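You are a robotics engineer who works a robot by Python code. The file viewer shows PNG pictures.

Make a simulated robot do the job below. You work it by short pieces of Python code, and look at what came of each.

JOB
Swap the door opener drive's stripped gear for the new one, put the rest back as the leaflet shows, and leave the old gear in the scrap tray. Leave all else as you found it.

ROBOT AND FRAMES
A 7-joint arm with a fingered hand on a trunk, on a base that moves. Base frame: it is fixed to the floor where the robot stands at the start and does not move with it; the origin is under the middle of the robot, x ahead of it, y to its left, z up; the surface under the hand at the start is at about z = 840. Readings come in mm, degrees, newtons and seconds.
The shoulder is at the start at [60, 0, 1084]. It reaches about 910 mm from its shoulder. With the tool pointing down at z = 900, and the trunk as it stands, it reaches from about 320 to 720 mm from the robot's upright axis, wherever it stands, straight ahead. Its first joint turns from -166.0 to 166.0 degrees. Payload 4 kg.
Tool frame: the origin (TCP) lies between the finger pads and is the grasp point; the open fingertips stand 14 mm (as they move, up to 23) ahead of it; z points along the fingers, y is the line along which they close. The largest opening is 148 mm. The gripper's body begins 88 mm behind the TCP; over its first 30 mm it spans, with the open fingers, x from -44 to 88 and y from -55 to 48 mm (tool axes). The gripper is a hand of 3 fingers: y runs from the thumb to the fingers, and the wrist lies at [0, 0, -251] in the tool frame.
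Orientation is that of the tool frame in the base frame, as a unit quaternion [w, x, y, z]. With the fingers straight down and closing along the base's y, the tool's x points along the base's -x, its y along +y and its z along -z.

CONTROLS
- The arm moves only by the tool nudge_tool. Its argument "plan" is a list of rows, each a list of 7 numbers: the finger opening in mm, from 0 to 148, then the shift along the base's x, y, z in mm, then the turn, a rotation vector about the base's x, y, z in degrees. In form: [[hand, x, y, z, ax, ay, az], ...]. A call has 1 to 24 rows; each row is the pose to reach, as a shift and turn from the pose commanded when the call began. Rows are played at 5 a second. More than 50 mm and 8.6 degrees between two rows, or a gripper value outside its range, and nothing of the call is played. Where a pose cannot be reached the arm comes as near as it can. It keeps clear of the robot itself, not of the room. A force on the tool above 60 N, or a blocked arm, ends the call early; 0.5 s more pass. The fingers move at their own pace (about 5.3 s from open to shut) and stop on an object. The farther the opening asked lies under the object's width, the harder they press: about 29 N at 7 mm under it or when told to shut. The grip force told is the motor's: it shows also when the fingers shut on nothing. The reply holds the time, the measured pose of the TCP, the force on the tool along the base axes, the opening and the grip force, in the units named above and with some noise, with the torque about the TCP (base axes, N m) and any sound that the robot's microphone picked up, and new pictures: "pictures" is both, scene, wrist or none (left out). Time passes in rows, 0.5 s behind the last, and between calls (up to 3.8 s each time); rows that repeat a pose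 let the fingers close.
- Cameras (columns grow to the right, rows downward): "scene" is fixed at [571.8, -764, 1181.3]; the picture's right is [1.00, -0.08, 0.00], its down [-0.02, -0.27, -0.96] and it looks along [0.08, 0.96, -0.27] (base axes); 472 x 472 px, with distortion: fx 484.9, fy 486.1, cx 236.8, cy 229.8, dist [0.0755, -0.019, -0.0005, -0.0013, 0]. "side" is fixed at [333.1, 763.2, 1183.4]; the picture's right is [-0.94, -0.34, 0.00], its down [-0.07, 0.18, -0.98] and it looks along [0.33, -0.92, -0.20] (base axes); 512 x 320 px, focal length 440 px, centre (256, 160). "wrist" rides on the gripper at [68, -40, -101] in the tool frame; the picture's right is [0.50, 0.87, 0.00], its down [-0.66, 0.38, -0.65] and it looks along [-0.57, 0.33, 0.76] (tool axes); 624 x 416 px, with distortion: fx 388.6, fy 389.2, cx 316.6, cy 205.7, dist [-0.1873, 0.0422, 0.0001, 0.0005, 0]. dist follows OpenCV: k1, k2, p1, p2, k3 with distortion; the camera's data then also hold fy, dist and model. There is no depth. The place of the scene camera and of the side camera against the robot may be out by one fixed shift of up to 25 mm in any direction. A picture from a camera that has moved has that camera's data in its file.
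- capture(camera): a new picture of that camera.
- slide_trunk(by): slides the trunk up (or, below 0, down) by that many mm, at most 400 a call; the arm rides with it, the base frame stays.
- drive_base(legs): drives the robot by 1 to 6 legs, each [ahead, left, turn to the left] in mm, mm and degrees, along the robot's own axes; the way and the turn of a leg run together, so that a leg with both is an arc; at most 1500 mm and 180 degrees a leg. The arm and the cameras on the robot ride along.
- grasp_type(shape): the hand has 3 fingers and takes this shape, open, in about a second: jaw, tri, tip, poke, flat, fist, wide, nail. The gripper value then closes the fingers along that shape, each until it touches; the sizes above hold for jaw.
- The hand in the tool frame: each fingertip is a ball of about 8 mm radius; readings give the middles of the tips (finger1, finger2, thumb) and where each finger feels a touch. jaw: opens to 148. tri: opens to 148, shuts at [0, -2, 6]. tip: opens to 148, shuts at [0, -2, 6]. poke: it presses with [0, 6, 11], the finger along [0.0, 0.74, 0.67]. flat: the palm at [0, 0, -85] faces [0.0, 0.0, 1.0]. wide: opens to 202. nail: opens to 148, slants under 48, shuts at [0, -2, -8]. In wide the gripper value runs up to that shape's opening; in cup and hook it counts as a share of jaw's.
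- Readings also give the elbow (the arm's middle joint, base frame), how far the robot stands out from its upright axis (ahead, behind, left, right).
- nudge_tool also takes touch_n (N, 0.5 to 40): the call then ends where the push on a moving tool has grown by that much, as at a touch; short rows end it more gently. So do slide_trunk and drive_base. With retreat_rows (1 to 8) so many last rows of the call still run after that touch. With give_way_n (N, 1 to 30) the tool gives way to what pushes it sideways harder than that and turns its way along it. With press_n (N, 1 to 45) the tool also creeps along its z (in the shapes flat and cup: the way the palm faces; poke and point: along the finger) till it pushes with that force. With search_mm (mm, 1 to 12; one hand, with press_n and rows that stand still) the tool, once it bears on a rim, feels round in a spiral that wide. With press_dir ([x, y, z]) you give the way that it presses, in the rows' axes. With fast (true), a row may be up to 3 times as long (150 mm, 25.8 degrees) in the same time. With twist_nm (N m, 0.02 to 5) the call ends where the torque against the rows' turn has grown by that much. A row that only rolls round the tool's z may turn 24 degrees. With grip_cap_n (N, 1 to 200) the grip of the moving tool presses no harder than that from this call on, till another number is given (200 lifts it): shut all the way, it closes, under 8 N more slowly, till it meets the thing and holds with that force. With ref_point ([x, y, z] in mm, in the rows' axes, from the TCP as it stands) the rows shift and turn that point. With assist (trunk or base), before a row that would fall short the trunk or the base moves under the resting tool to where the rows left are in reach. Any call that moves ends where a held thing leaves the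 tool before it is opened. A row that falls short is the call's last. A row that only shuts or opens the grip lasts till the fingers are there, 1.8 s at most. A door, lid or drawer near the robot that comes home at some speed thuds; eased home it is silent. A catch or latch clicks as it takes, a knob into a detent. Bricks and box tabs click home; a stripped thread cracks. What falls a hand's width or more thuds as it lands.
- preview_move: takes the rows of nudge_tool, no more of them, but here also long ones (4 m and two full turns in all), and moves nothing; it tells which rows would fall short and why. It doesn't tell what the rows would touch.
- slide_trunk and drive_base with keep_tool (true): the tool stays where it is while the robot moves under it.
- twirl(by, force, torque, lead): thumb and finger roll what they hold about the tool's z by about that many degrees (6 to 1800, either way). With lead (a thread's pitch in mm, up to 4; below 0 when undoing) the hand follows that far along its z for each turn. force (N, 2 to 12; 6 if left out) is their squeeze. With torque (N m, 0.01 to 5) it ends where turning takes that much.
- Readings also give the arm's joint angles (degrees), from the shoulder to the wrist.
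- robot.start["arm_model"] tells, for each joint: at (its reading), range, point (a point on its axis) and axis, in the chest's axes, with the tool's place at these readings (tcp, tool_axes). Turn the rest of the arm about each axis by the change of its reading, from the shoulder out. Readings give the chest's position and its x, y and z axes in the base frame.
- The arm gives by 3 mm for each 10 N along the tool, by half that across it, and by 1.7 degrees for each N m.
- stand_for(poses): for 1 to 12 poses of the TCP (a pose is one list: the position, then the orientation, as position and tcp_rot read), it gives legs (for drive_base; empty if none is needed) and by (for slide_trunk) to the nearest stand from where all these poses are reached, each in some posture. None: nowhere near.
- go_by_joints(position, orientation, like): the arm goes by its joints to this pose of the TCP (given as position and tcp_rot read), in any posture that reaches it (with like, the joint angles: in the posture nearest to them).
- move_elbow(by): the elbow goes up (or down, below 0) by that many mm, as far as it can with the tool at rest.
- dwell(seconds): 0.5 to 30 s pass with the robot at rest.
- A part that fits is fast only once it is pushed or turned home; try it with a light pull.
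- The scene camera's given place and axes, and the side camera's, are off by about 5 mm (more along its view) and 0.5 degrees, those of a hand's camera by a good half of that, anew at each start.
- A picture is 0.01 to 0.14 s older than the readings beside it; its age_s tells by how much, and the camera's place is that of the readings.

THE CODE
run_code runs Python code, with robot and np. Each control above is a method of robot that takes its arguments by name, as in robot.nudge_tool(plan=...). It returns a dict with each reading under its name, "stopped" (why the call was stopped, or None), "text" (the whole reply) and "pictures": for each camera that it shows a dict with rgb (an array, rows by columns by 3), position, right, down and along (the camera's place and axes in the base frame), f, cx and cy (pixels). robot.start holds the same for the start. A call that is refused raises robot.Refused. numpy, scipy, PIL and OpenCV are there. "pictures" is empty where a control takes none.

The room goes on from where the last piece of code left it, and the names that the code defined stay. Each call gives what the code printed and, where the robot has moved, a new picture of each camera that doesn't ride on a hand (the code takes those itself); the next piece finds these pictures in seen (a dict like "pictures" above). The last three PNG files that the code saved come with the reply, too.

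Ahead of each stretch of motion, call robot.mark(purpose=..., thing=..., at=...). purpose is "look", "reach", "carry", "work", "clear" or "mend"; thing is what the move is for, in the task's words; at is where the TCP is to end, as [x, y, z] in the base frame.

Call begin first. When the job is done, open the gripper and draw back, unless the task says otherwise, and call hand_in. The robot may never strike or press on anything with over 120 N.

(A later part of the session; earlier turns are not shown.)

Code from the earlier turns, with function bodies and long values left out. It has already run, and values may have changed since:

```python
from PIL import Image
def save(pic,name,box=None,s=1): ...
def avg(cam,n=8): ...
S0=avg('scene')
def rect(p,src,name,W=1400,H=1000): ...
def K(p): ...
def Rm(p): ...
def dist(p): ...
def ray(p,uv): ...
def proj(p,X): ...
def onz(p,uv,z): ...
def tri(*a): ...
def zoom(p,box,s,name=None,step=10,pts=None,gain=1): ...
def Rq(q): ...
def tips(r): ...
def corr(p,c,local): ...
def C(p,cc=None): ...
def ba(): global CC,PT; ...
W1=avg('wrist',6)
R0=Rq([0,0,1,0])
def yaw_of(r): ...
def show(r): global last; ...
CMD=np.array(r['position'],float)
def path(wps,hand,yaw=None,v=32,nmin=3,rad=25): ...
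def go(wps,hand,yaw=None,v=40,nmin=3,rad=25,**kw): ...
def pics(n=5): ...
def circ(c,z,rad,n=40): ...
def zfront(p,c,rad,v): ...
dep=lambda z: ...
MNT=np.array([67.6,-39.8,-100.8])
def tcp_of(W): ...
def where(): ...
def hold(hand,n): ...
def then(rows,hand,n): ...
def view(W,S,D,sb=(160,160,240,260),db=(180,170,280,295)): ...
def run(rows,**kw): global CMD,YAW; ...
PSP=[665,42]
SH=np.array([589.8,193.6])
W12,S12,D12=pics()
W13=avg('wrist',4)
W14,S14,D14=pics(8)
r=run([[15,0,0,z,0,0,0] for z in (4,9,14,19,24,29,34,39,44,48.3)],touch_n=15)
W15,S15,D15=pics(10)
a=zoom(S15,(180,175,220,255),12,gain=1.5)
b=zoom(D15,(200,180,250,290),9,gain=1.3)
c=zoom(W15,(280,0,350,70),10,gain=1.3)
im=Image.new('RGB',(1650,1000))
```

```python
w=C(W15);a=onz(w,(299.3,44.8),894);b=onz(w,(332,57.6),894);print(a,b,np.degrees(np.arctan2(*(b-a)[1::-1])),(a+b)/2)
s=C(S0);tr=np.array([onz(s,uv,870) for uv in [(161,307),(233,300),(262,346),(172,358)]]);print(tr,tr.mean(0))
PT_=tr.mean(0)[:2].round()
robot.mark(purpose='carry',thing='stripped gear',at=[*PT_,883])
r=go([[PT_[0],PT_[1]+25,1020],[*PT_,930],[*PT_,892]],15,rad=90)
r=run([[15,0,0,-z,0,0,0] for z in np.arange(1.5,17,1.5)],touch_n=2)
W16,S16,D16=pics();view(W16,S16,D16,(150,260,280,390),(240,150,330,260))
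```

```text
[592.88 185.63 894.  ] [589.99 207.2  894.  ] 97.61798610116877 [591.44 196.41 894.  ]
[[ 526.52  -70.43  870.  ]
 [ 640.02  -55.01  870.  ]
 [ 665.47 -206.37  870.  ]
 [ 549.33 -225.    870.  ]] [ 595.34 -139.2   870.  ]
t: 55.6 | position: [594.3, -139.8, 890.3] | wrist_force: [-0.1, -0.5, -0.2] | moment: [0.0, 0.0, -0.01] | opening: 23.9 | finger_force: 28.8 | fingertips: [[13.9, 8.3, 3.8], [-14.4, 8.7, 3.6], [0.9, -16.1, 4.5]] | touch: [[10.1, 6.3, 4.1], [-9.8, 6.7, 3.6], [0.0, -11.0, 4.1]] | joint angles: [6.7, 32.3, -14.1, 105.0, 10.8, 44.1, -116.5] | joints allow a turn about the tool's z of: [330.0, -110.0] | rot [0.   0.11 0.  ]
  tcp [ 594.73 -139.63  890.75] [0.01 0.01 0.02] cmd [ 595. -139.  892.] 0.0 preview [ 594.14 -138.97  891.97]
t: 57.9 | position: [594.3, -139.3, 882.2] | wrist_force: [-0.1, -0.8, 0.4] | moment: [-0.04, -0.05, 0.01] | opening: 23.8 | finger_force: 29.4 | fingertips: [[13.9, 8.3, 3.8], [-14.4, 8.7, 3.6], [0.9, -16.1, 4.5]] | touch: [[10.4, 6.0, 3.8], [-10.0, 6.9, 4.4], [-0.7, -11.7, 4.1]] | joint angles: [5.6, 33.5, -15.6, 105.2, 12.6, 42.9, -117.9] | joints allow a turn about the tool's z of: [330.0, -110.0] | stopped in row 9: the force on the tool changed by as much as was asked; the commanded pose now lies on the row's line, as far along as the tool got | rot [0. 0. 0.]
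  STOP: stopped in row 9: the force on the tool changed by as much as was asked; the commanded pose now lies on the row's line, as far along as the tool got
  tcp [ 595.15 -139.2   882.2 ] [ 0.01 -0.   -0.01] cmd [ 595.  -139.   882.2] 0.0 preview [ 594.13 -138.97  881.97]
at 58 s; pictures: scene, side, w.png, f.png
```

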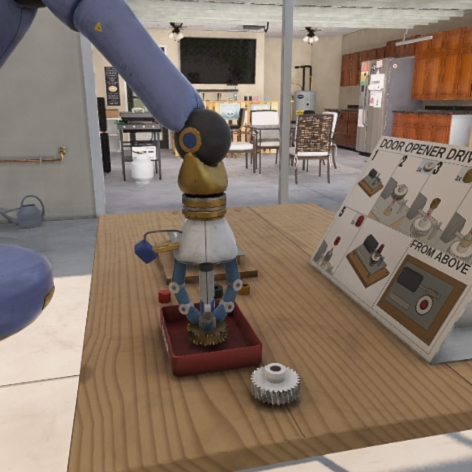

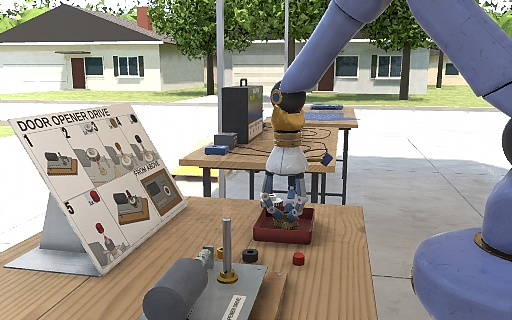

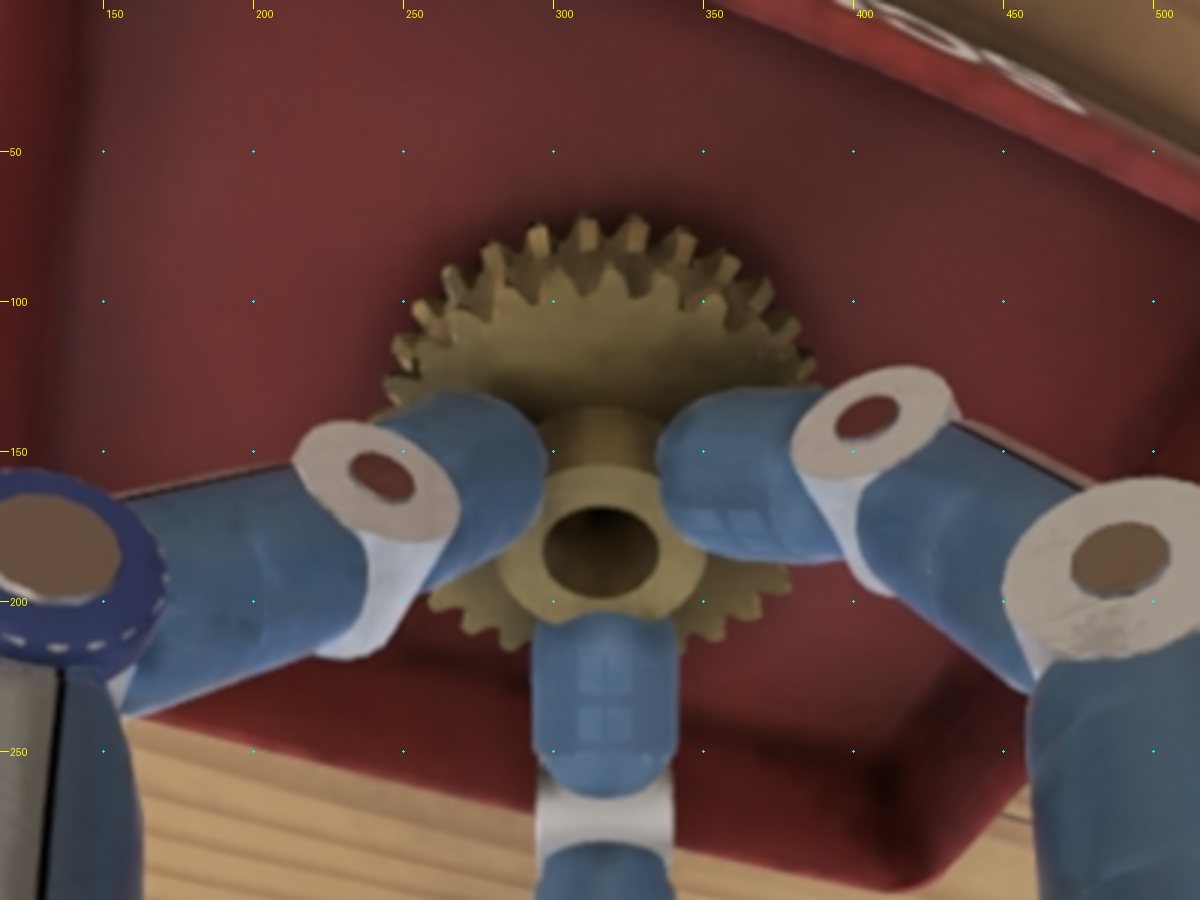

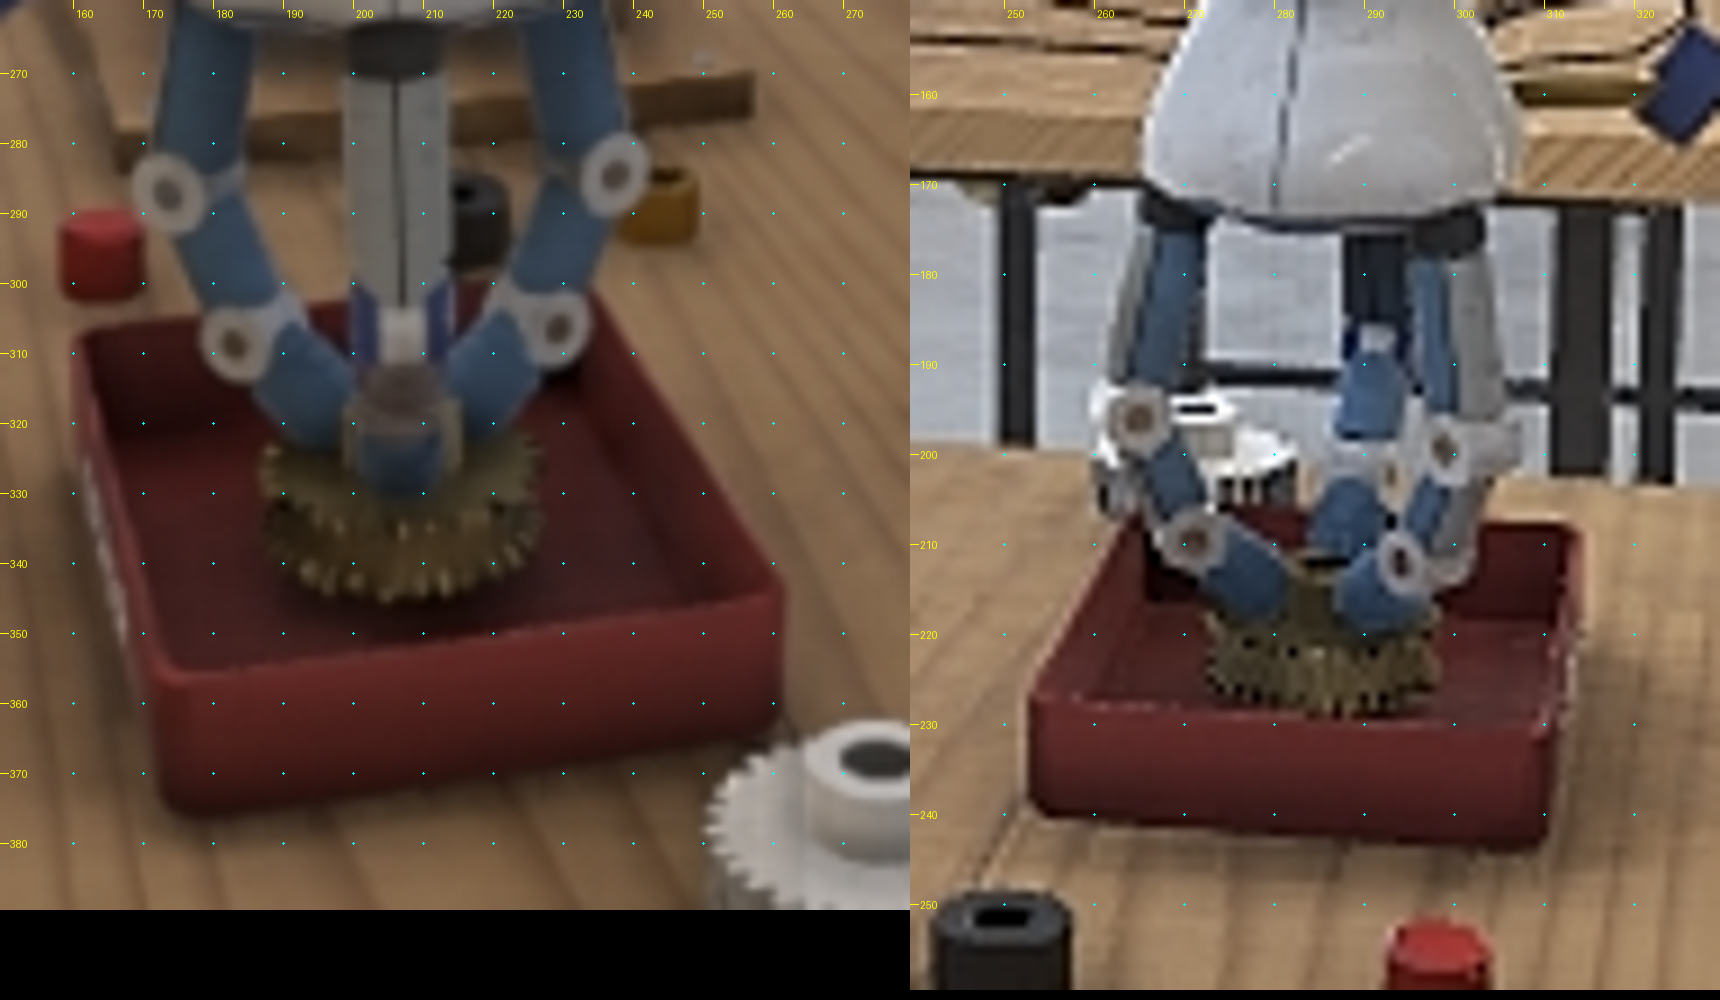

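```python
robot.mark(purpose='clear',thing='stripped gear',at=[*PT_,910])
r=run([[38,0,0,.5,0,0,0]]*3)
NG=onz(C(S0),(275,368),876)[:2];print(NG)
robot.mark(purpose='reach',thing='new gear',at=[*NG,898])
r=go([[*PT_,925],[*NG,928],[*NG,898]],40,rad=25)
W17,S17,D17=pics();view(W17,S17,D17,(220,290,330,415),(240,150,330,260))
```

```text
t: 59.8 | position: [595.8, -138.6, 882.5] | wrist_force: [-0.1, -0.8, 2.9] | mean force: [0.55, -0.27, 2.16] | moment: [0.02, 0.03, 0.01] | opening: 37.2 | finger_force: 0.2 | fingertips: [[23.7, 12.9, 6.0], [-22.5, 13.5, 6.7], [-0.1, -27.1, 6.0]] | touch: [[22.4, 11.9, 15.7], [-23.5, 10.5, 14.6], -] | joint angles: [5.6, 33.4, -15.6, 105.1, 12.5, 43.1, -117.9] | joints allow a turn about the tool's z of: [330.0, -110.0] | rot [0. 0. 0.]
  tcp [ 595.38 -139.    883.02] [ 0.03 -0.01 -0.05] cmd [ 595.  -139.   882.7] 0.0 preview [ 594.37 -139.1   882.23]
[ 671.78 -270.07]
t: 61.8 | position: [670.8, -270.3, 897.3] | wrist_force: [-1.6, -0.2, -0.7] | moment: [0.01, 0.05, -0.02] | opening: 39.4 | finger_force: 0.1 | fingertips: [[24.3, 14.0, 6.4], [-24.2, 14.2, 6.3], [0.5, -27.7, 5.4]] | joint angles: [20.0, 50.1, -14.1, 70.1, 12.3, 61.3, -125.1] | joints allow a turn about the tool's z of: [320.0, -80.0] | rot [0.11 0.11 0.  ]
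  tcp [ 671.14 -270.04  897.51] [ 0.07  0.02 -0.01] cmd [ 671.78 -270.07  898.  ] 0.0 preview [ 670.88 -270.18  898.03]
at 62 s; pictures: scene, side, w.png, f.png
```

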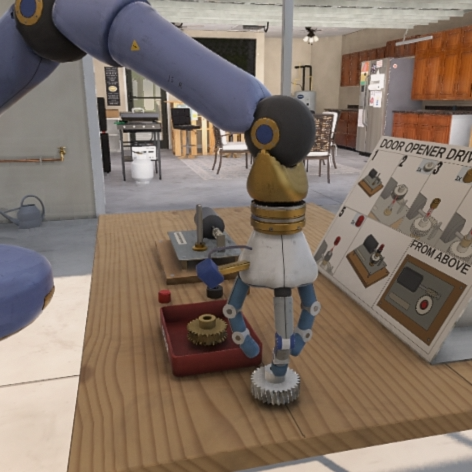

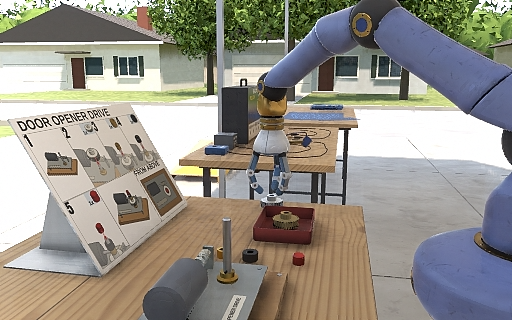

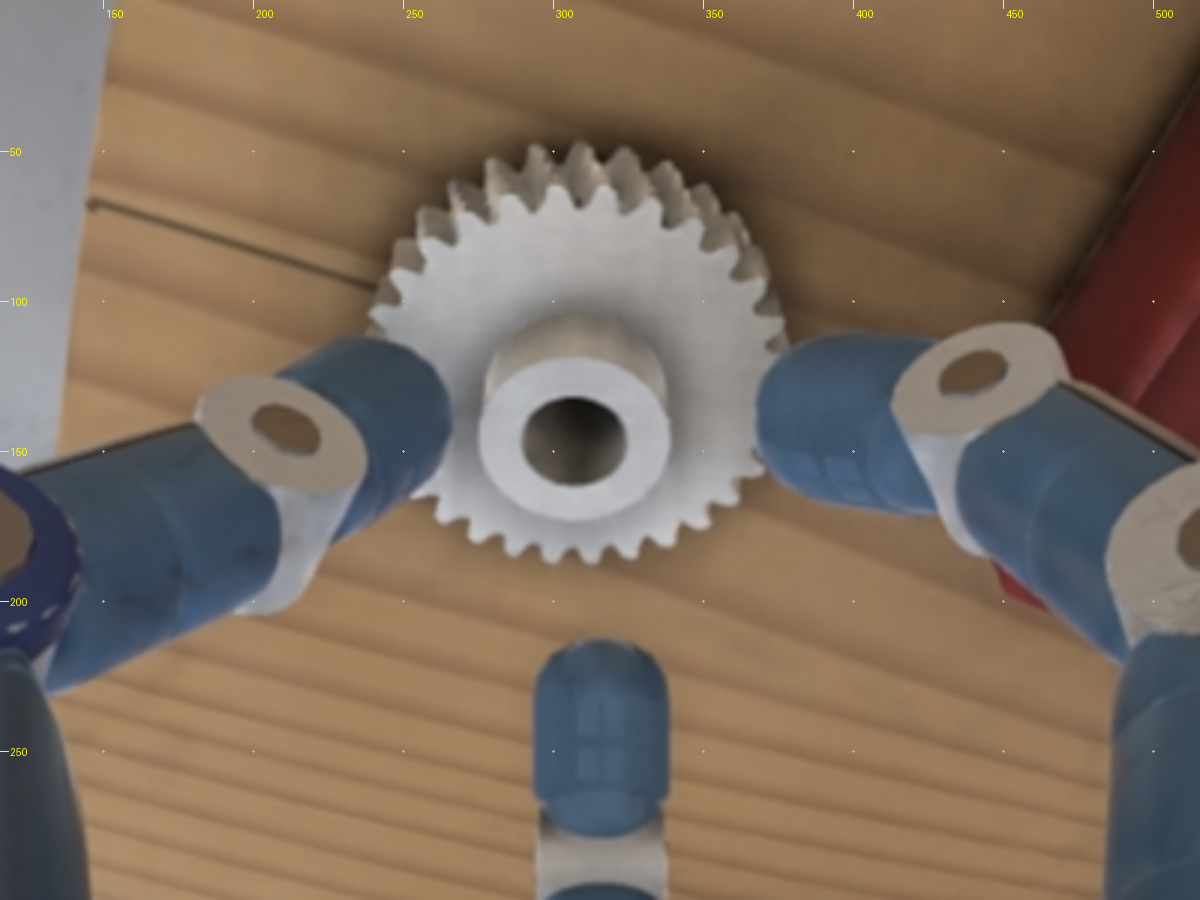

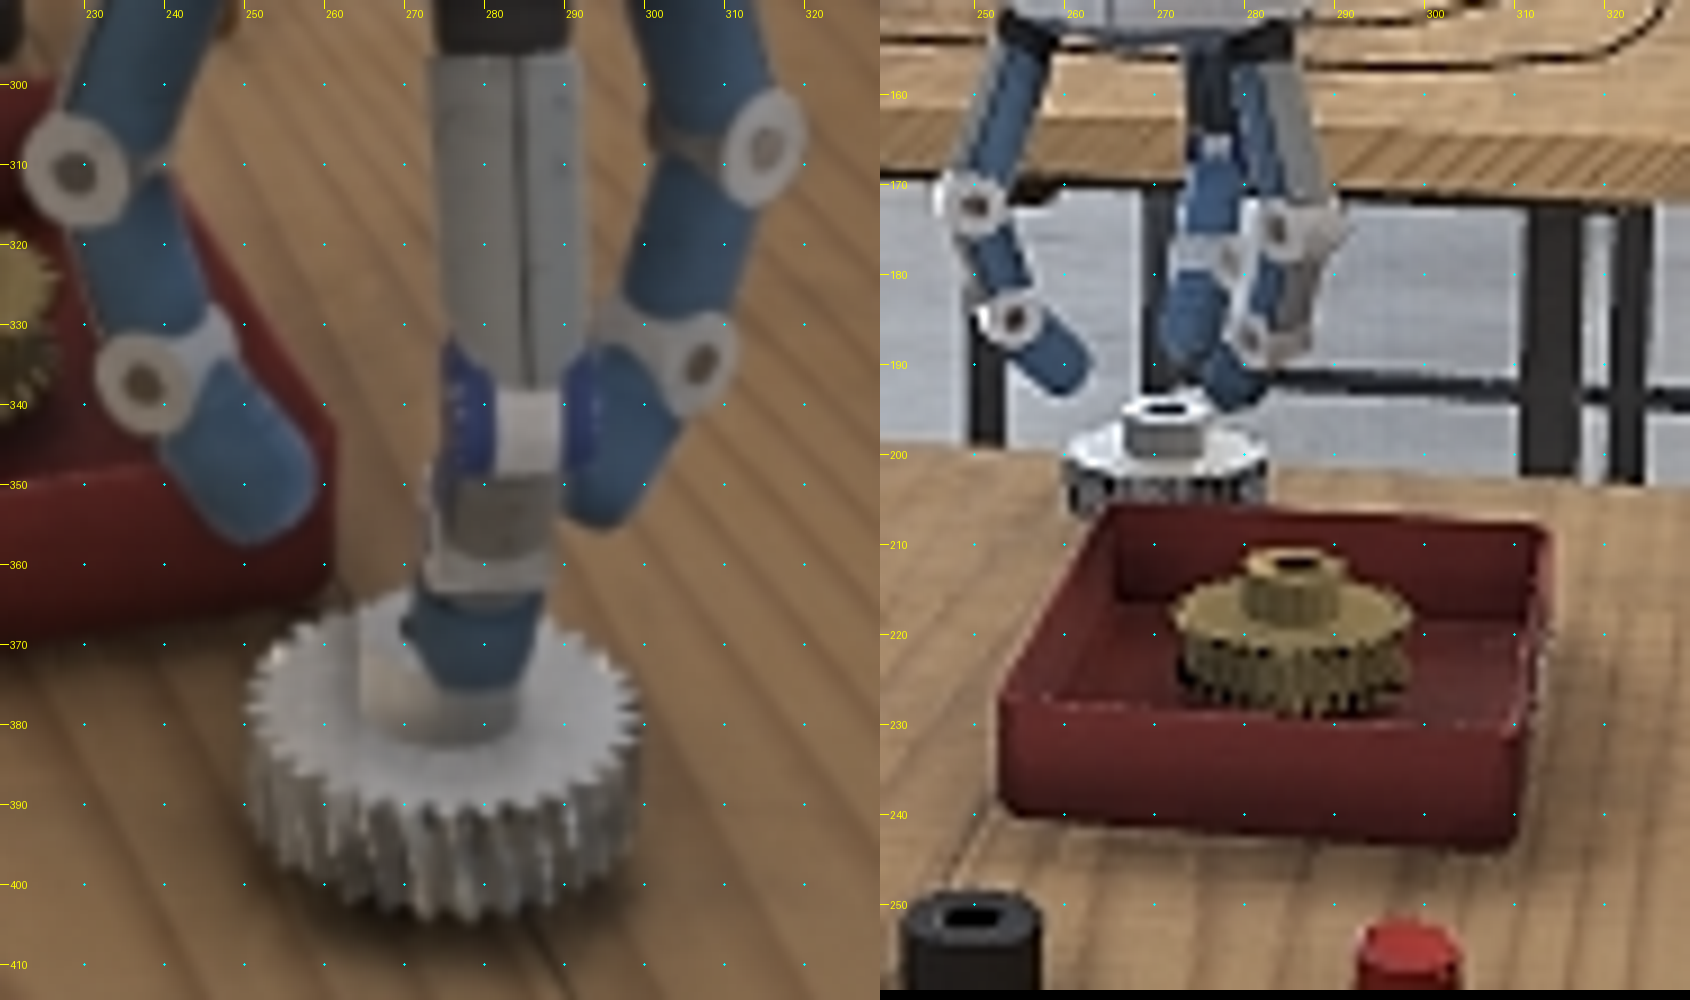

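```python
def toolcam(W):
    # camera with the TCP at the origin, hand straight down
    q=dict(W);q['position']=R0.apply(MNT);q['right'],q['down'],q['along']=Rm(W1);q['cam']='w';return C(q)
tc=toolcam(W17)
for z in (-2,-3,-4): print('held',z,onz(tc,(315.7,183.5),z), np.linalg.norm(onz(tc,(281,183.5),z)-onz(tc,(350.5,183.5),z)))
for z in (-20,-21,-22): print('new',z,onz(tc,(307,146.5),z), np.linalg.norm(onz(tc,(275,146.5),z)-onz(tc,(339,146.5),z)))
```

```text
held -2 [ 0.08 -0.15 -2.  ] 23.364219991232467
held -3 [ 0.75  0.24 -3.  ] 23.59104867482139
held -4 [ 1.43  0.62 -4.  ] 23.817877358410318
new -20 [ -1.08  -4.48 -20.  ] 23.494963918408587
new -21 [ -0.52  -4.19 -21.  ] 23.689131050423406
new -22 [  0.05  -3.89 -22.  ] 23.883298182438228
at 62 s; pictures: none, as the robot has not moved
```

```python
NG=np.array([670.6,-274.4])
robot.mark(purpose='reach',thing='new gear',at=[*NG,880])
r=go([[*NG,890],[*NG,881.5]],35,v=8,rad=5)
r=run([[15,0,0,-1.3,0,0,0]]*4)
W18,S18,D18=pics();view(W18,S18,D18,(220,290,330,415),(240,150,330,260))
```

```text
t: 62.8 | position: [671.8, -273.0, 880.1] | wrist_force: [0.1, -0.1, 0.0] | moment: [0.01, 0.03, 0.0] | opening: 35.8 | finger_force: 0.0 | fingertips: [[21.4, 12.8, 4.3], [-22.1, 13.4, 6.2], [0.5, -24.6, 6.2]] | joint angles: [19.6, 51.8, -15.3, 70.3, 13.9, 59.7, -126.3] | joints allow a turn about the tool's z of: [320.0, -80.0] | rot [0. 0. 0.]
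  tcp [ 671.85 -274.11  880.57] [ 0.01 -0.03  0.06] cmd [ 670.6 -274.4  881.5] 0.0 preview [ 670.27 -274.53  880.9 ]
t: 63.9 | position: [670.8, -274.7, 879.9] | wrist_force: [-1.4, -0.2, -0.3] | mean force: [-0.06, 0.09, 0.03] | moment: [-0.01, 0.03, 0.02] | opening: 22.7 | finger_force: 28.6 | fingertips: [[14.1, 8.1, 3.9], [-15.4, 8.5, 4.0], [-0.8, -14.8, 4.1]] | touch: [[10.1, 7.4, 4.1], [-11.2, 6.3, 3.9], [0.1, -10.5, 3.7]] | joint angles: [19.7, 52.0, -15.2, 70.2, 13.9, 59.6, -126.3] | joints allow a turn about the tool's z of: [320.0, -80.0] | rot [0. 0. 0.]
  tcp [ 670.81 -274.71  879.9 ] [-0.06 -0.12 -0.  ] cmd [ 670.6 -274.4  880.2] 0.0 preview [ 669.63 -273.93  880.  ]
at 64 s; pictures: scene, side, w.png, f.png
```

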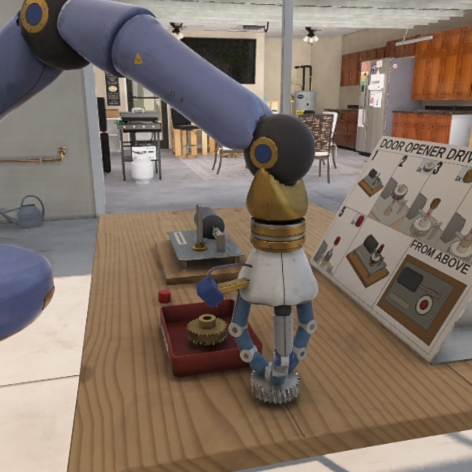

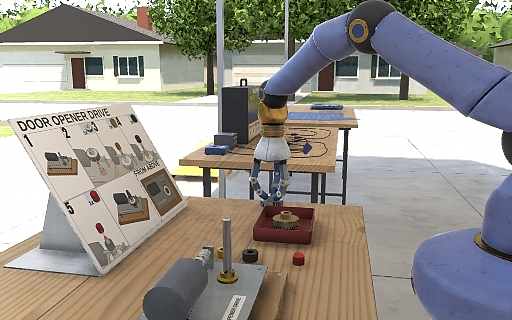

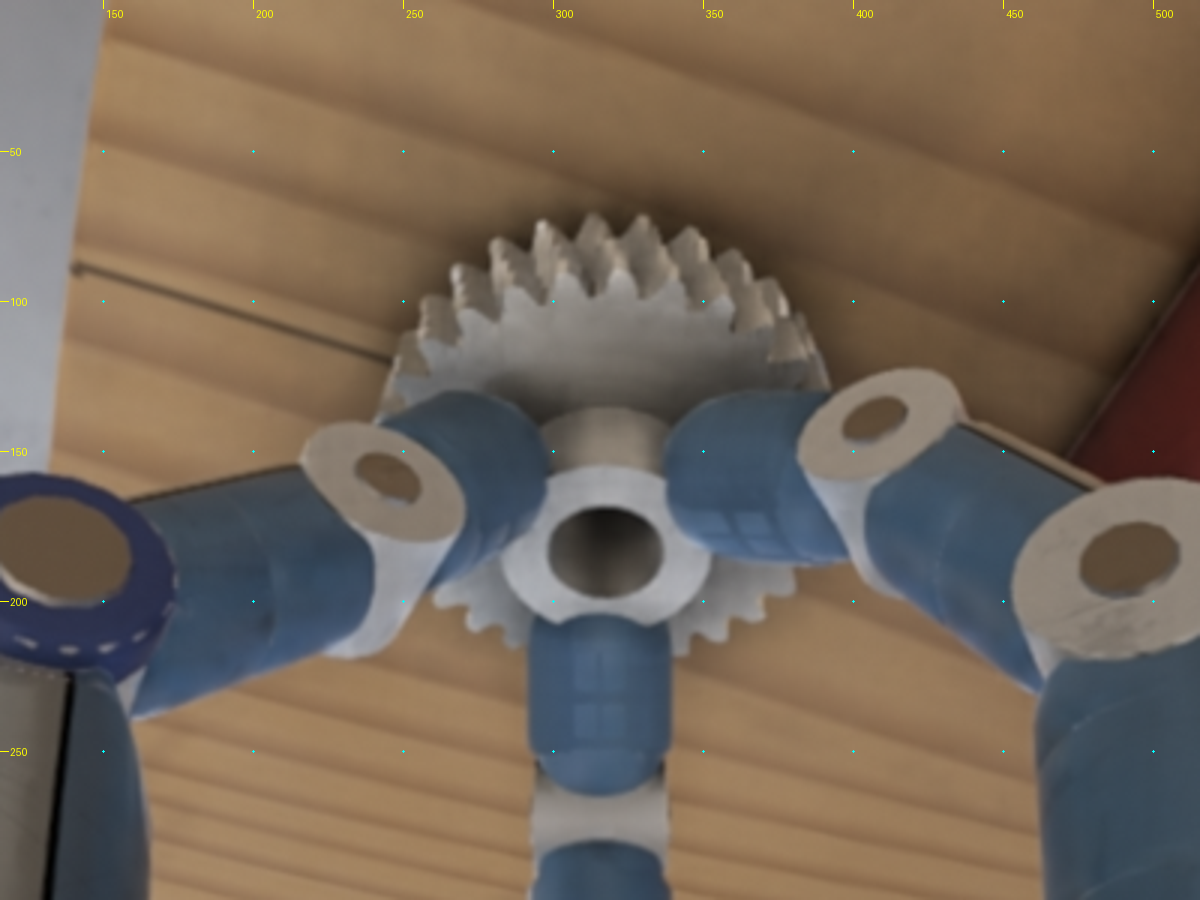

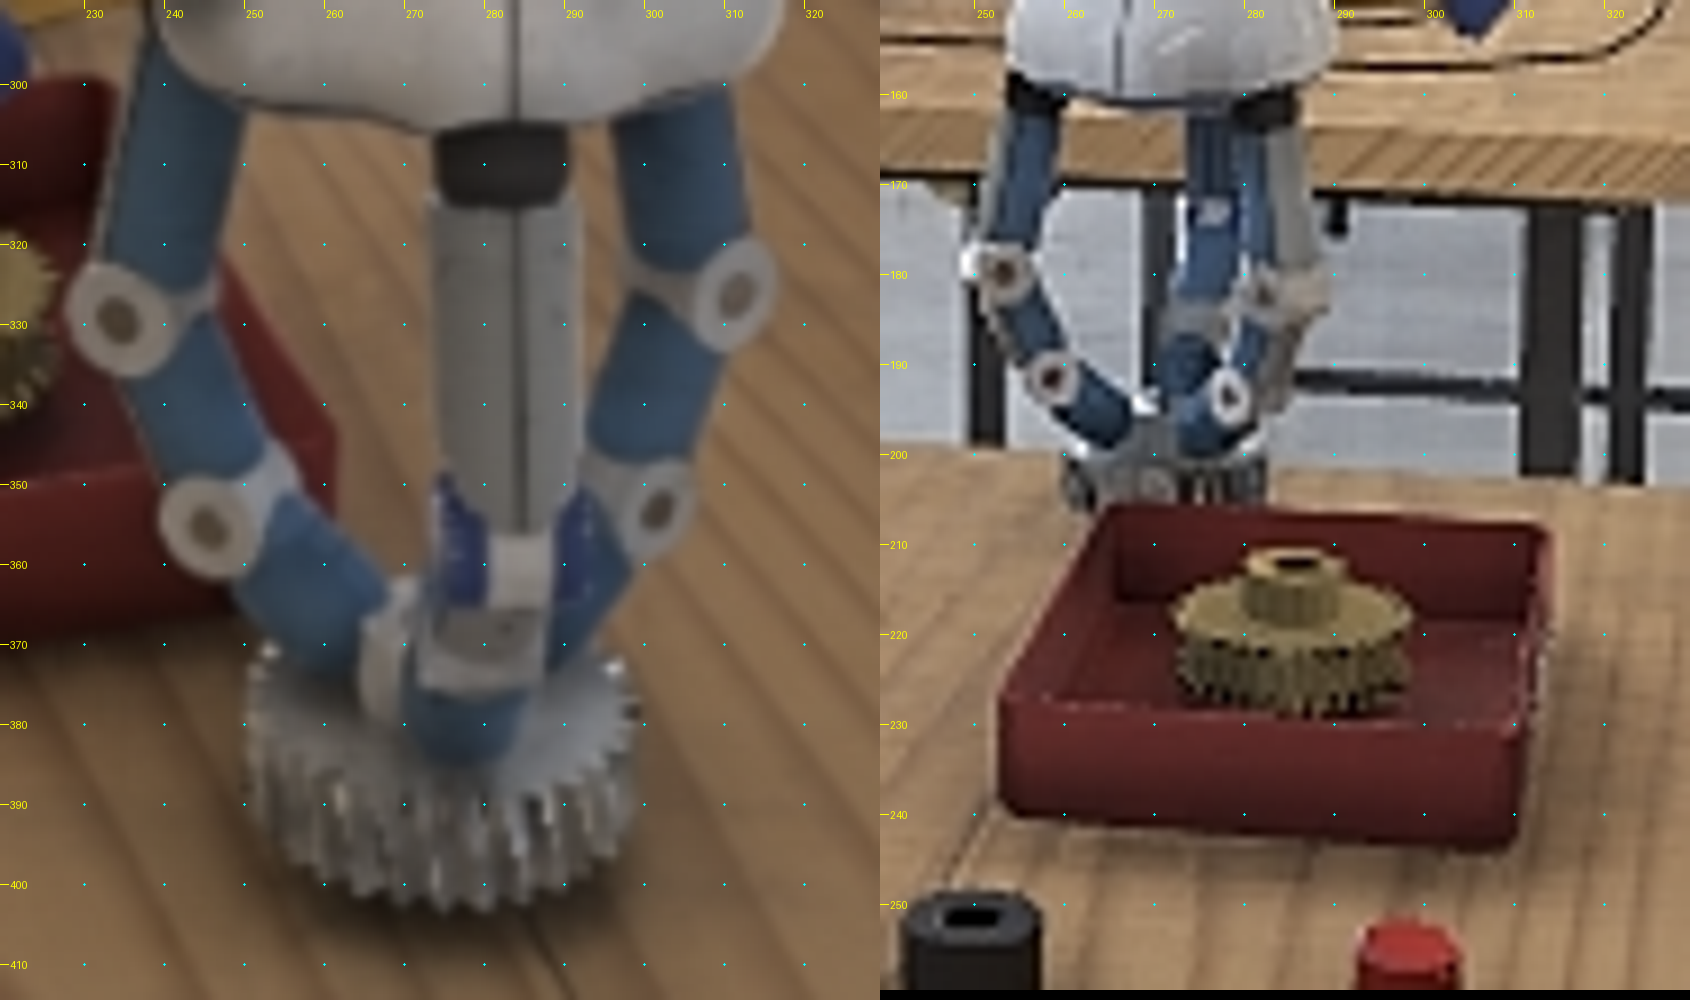

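```python
robot.mark(purpose='carry',thing='new gear',at=[*SH,1030])
r=go([[*NG,990],[655,-190,1070]],15,rad=60)
W19,S19,D19=pics(12)
def crop_at(p,X,h,s,gain=1.3):
    u,v=proj(C(p),X)[0].round().astype(int);return zoom(p,(u-h,v-h,u+h,v+h),s,gain=gain)
def side_by(ims,name):
    im=Image.new('RGB',(sum(i.width for i in ims),max(i.height for i in ims)));x=0
    for i in ims: im.paste(i,(x,0));x+=i.width
    im.save(name)
side_by([crop_at(S19,CMD-[0,0,30],30,15),crop_at(D19,CMD-[0,0,30],20,22,1)],'p.png');zoom(W19,(0,0,624,416),3,'w.png',50)
```

```text
t: 66.2 | position: [655.4, -191.5, 1069.3] | wrist_force: [-0.3, -0.2, -0.5] | moment: [-0.01, 0.01, 0.01] | opening: 22.7 | finger_force: 29.4 | fingertips: [[15.0, 8.4, 4.0], [-14.4, 9.0, 3.4], [-0.5, -15.9, 3.8]] | touch: [[10.2, 6.2, 4.4], [-11.3, 5.9, 3.9], [0.3, -11.1, 3.8]] | joint angles: [10.0, 32.2, -17.8, 70.9, 9.6, 78.2, -117.2] | joints allow a turn about the tool's z of: [320.0, -60.0] | rot [0. 0. 0.]
  tcp [ 655.68 -190.76 1069.2 ] [ 0.02 -0.07 -0.06] cmd [ 655. -190. 1070.] 0.0 preview [ 654.03 -190.17 1069.73]
at 66 s; pictures: scene, side, p.png, w.png
```

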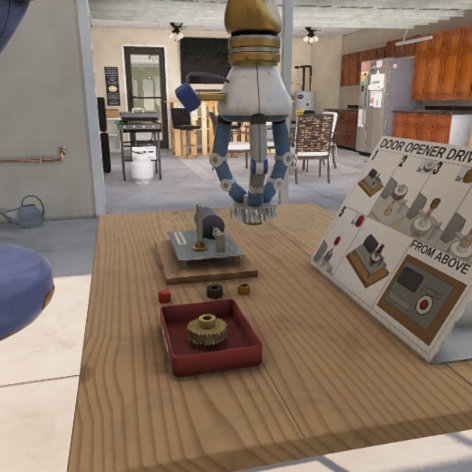

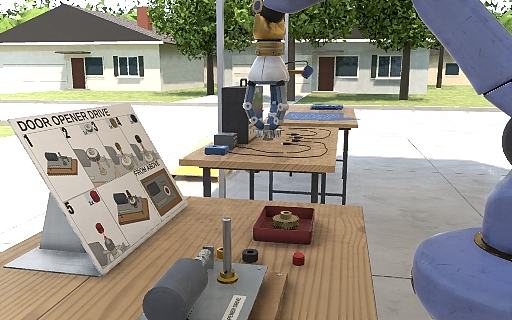

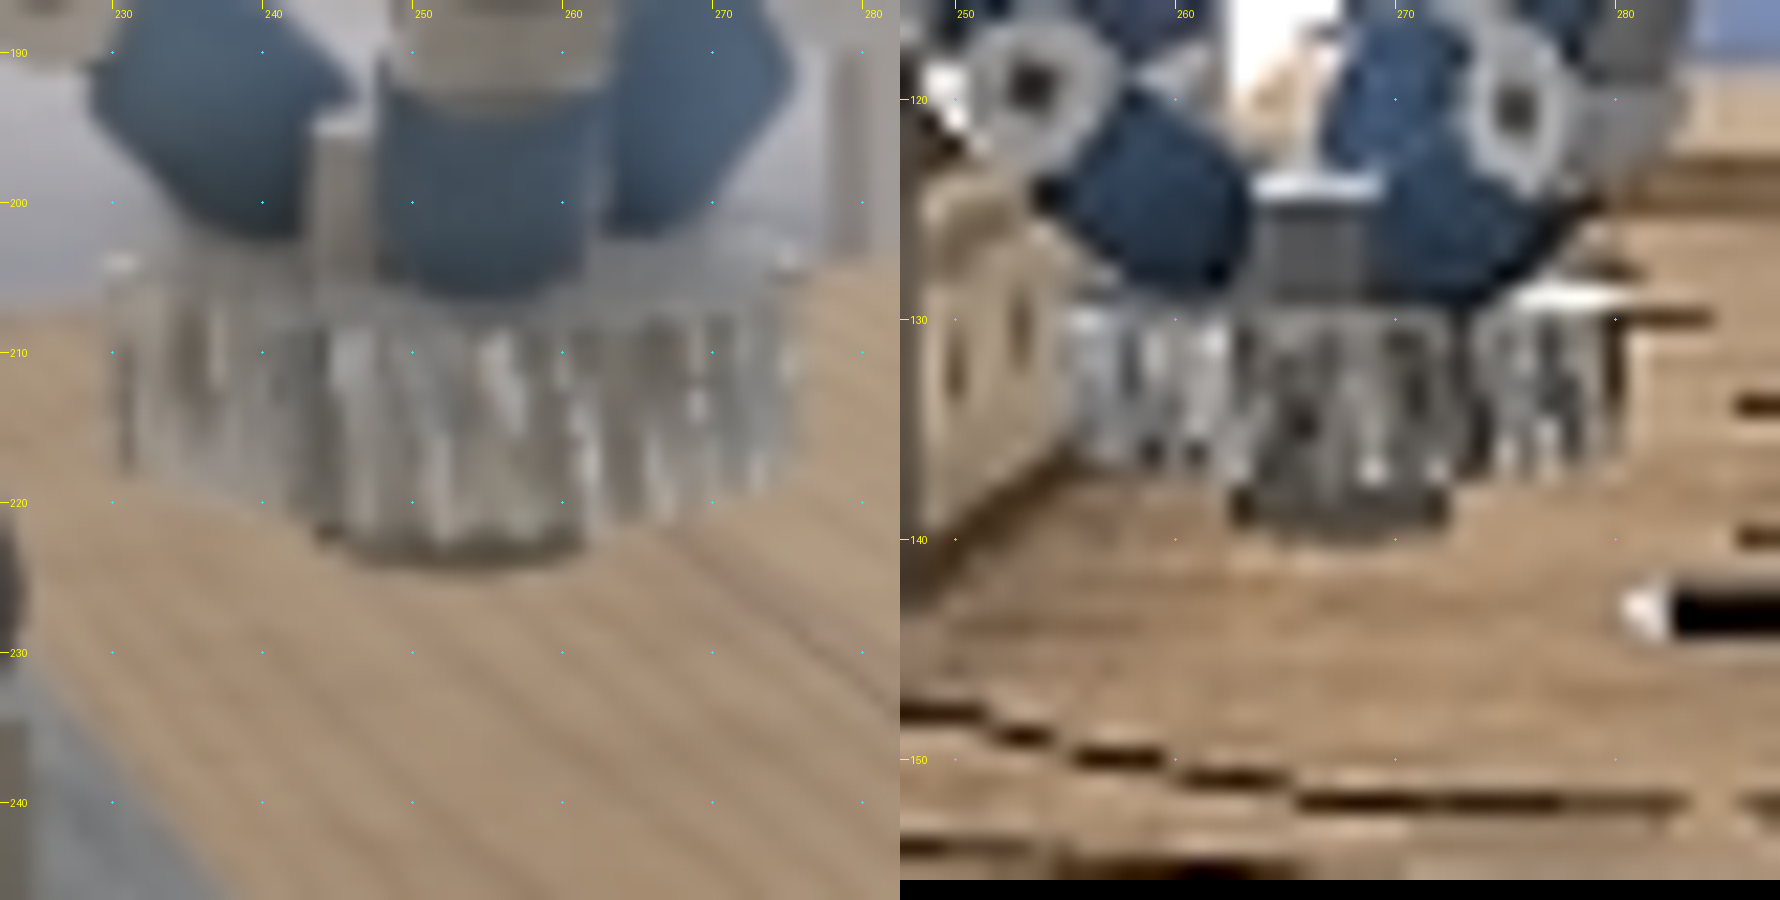

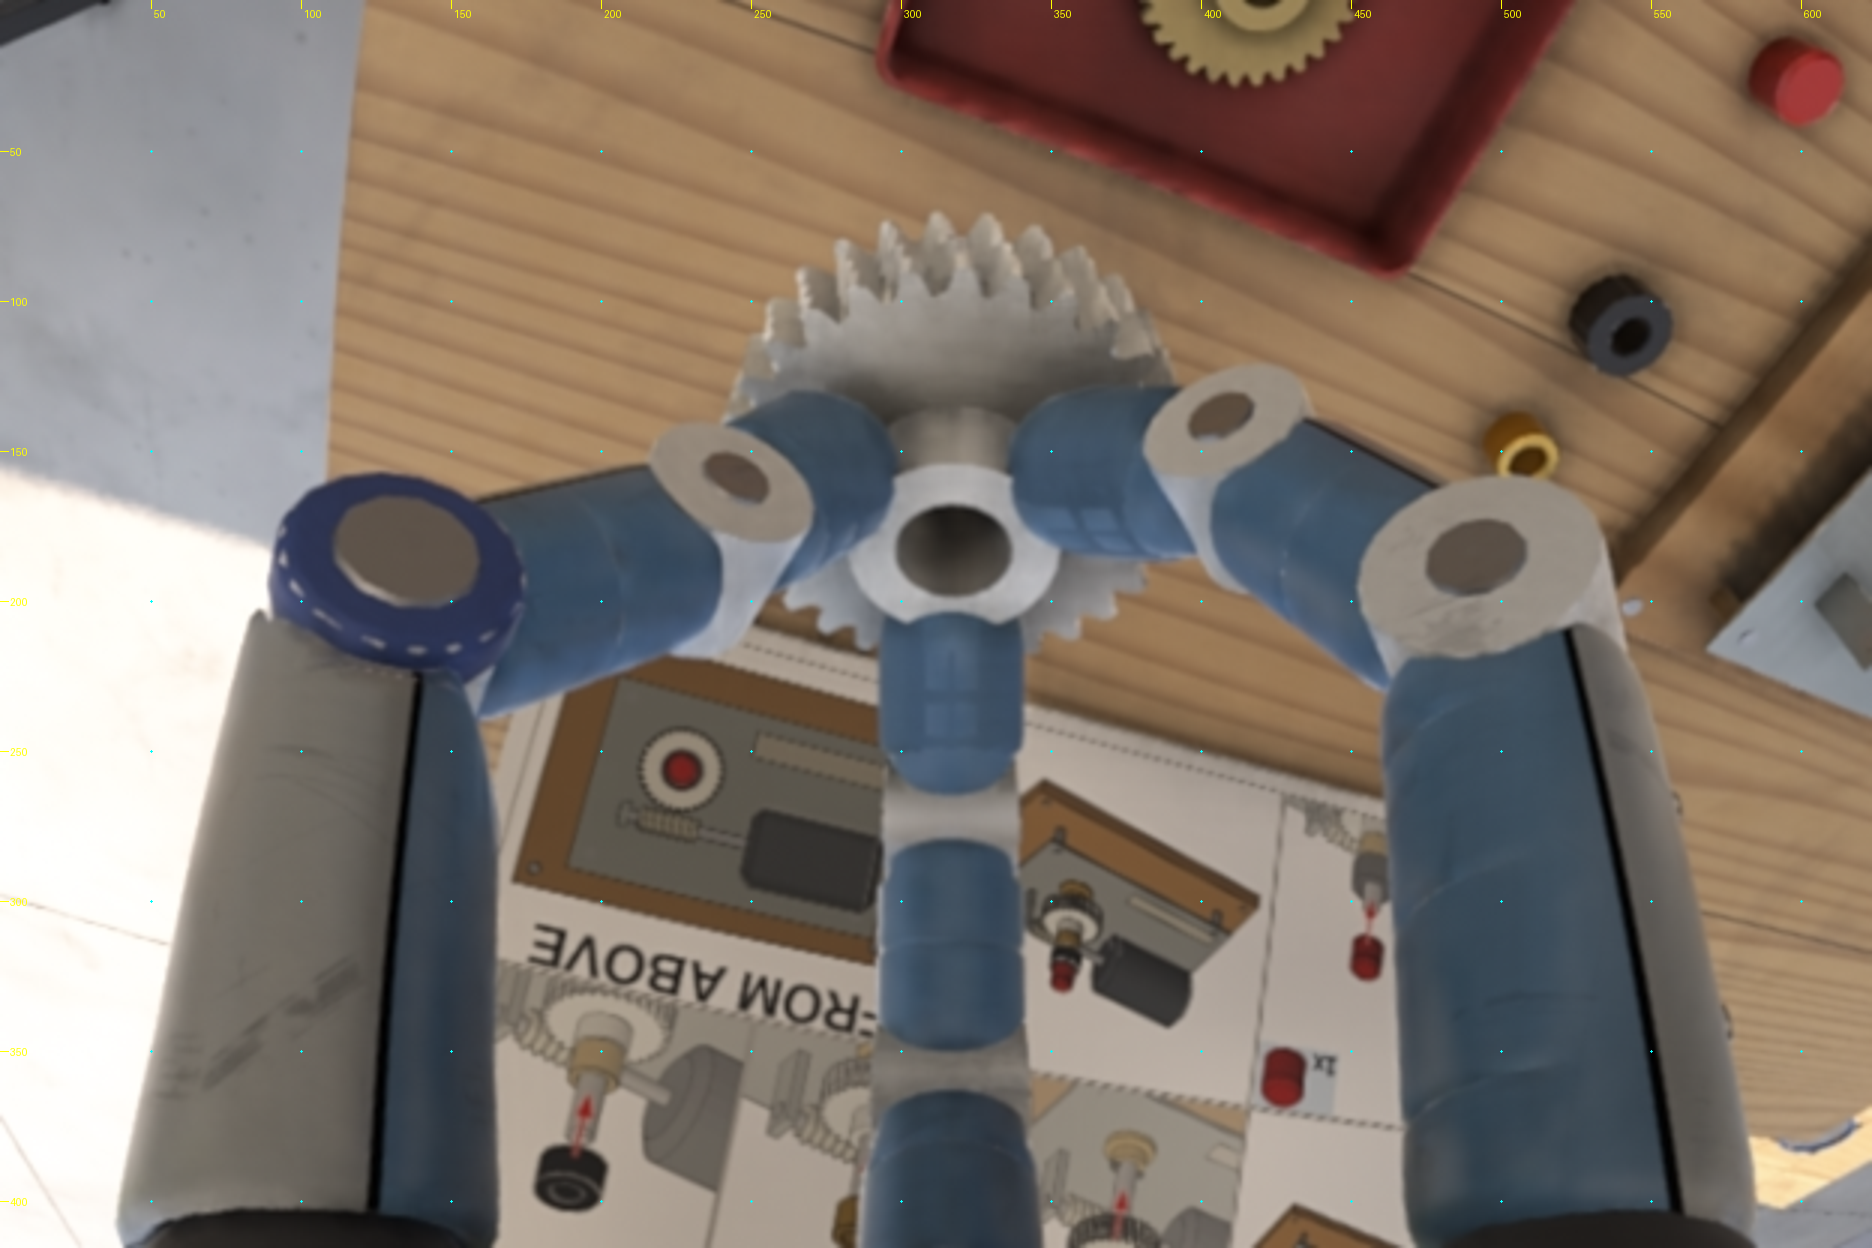

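```python
S19=avg('scene',40);S19['cam']='s';D19=avg('side',20);D19['cam']='d'
a=S19['rgb'].astype(float)
np.set_printoptions(linewidth=220)
print(list(range(240,266)))
print(a[219:228,240:266].mean(2).round().astype(int))
print((a[219:228,240:266,0]-a[219:228,240:266,2]).round().astype(int))
b=np.clip((a-60)*2.5,0,255).astype(np.uint8);zoom(b,(232,212,274,232),40,'p.png')
print(D19['rgb'][135:143,260:276].mean(2).round().astype(int))
```

```text
[240, 241, 242, 243, 244, 245, 246, 247, 248, 249, 250, 251, 252, 253, 254, 255, 256, 257, 258, 259, 260, 261, 262, 263, 264, 265]
[[117 114  92  78  73  77 104 118  99  95  98 123 133 105 106 109 111 110  98  90  86 105 134 103  85  90]
 [118 114  90  79  77  79 106 122  98  92  94 114 132 114 114 109 111 115 110 100  89  97 128 112  90  92]
 [122 118 103  92  79  77 103 117  95  88  88 104 132 122 115 104 109 123 118 100  89  95 131 121 101 104]
 [124 125 122 106  59  57  81  92  82  74  69  84 119 106  84  76  83 103 102  73  65  82 125 131 122 124]
 [126 128 128 120  93  92  78  73  69  65  57  59  75  65  58  54  54  60  63  58  61  74 111 122 120 122]
 [125 126 127 127 124 119  98  81  73  71  65  60  62  60  59  57  58  63  69  74  90 108 121 121 118 117]
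 [123 124 125 125 124 123 120 116 112 114 112 103  97  95  91  93 103 116 125 122 120 123 125 124 121 116]
 [123 123 124 125 126 126 124 121 119 121 124 125 126 127 123 119 118 123 126 124 121 118 119 122 124 121]
 [123 123 124 124 125 126 126 123 121 119 120 122 124 125 124 122 120 119 121 121 119 116 113 115 118 120]]
[[18 17 15 13 12 13 14 14 14 14 16 17 16 16 18 19 21 19 17 16 15 14 13 14 16 17]
 [25 24 21 17 14 15 15 15 15 15 17 18 19 18 18 19 20 19 17 17 16 15 15 17 20 22]
 [36 35 30 24 19 17 16 17 16 16 17 18 19 19 19 19 20 18 16 15 16 16 19 23 28 31]
 [47 44 40 32 26 22 20 18 17 16 16 18 19 19 18 18 18 17 16 15 17 19 24 32 38 40]
 [51 49 46 41 35 30 26 22 19 19 19 19 19 19 19 19 19 19 18 19 21 26 32 39 43 46]
 [52 52 50 47 44 39 35 30 28 27 27 26 25 26 25 25 26 27 28 29 32 36 41 45 48 48]
 [52 52 51 50 48 46 43 40 38 38 37 37 35 35 36 36 38 39 39 41 42 45 47 48 49 49]
 [51 51 51 51 50 49 48 47 45 45 46 45 46 45 46 47 46 47 48 48 49 50 51 51 51 50]
 [51 51 51 52 51 51 50 49 48 48 48 48 49 50 50 50 51 51 51 52 52 52 52 51 52 52]]
[[116 167 137 144 114  65  38 106 113 151 100  81  87  91  39 121]
 [114  66 143 144  83  66  88 116  98 142  84  93 111  85  41 170]
 [117 102 143 159  61  71  81 114  98 185 103  92 158  72  82 149]
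 [129 128 136  51  78  81  73  96  71  70  76  74  63 153 162 152]
 [117 119 126  48  70  71  68  71  74  73  70  69  57 146 153 150]
 [120 128 127 125 130  96 105  88  89  87 113 120 125 159 152 150]
 [145 139 136 162 162 150 172 161 152 154 162 154 151 148 150 151]
 [119 114 116 129 122 136 141 137 134 130 136 137 147 148 142 141]]
at 66 s; pictures: p.png
```

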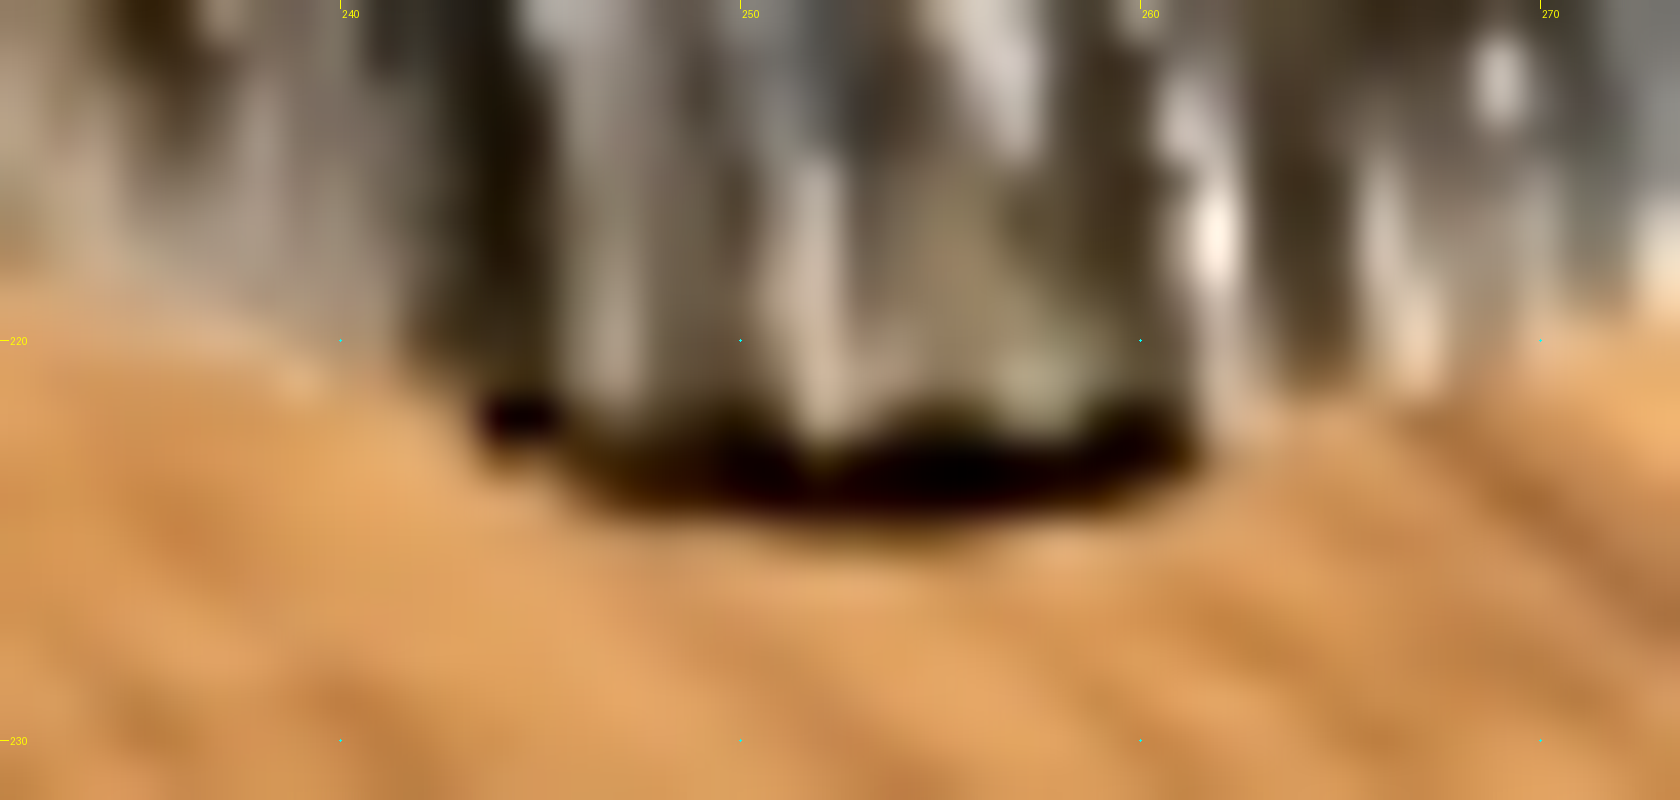

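```python
rows=path([[SH[0]+5,SH[1]-25,1060],[SH[0]+.5,SH[1],1030]],15,yaw=75,rad=40)
print(robot.preview_move(plan=rows)['text'])
r=run(rows)
W20,S20,D20=pics(16)
side_by([zoom(S20,(178,172,218,222),11,gain=1.2),zoom(S15,(178,172,218,222),11,gain=1.2),zoom(D20,(203,180,249,230),11),zoom(D15,(203,180,249,230),11)],'p.png');zoom(W20,(116,0,516,300),3,'w.png',50)
```

```text
every row is in reach
fingertips at the last pose, as now bent (base frame): [[578.0, 182.0, 1026.0], [585.0, 210.0, 1026.0], [605.0, 190.0, 1026.0]]
t: 70.3 | position: [590.0, 193.7, 1030.0] | wrist_force: [0.3, -1.3, -0.3] | moment: [0.05, -0.03, 0.02] | opening: 22.7 | finger_force: 20.5 | fingertips: [[15.4, 8.0, 4.6], [-13.8, 9.6, 4.5], [-0.6, -15.4, 5.0]] | touch: [[9.7, 6.0, 4.3], [-9.9, 6.2, 4.7], [0.0, -11.0, 5.0]] | joint angles: [-20.0, 22.4, 5.4, 92.1, -1.9, 65.6, -139.2] | joints allow a turn about the tool's z of: [360.0, -40.0] | rot [ 0.37 -0.12 74.89]
  tcp [ 590.34  193.72 1030.4 ] [ 0.46 -0.12 74.9 ] cmd [ 590.3  193.6 1030. ] 75.0 preview [ 590.14  193.77 1030.03]
at 70 s; pictures: scene, side, p.png, w.png
```

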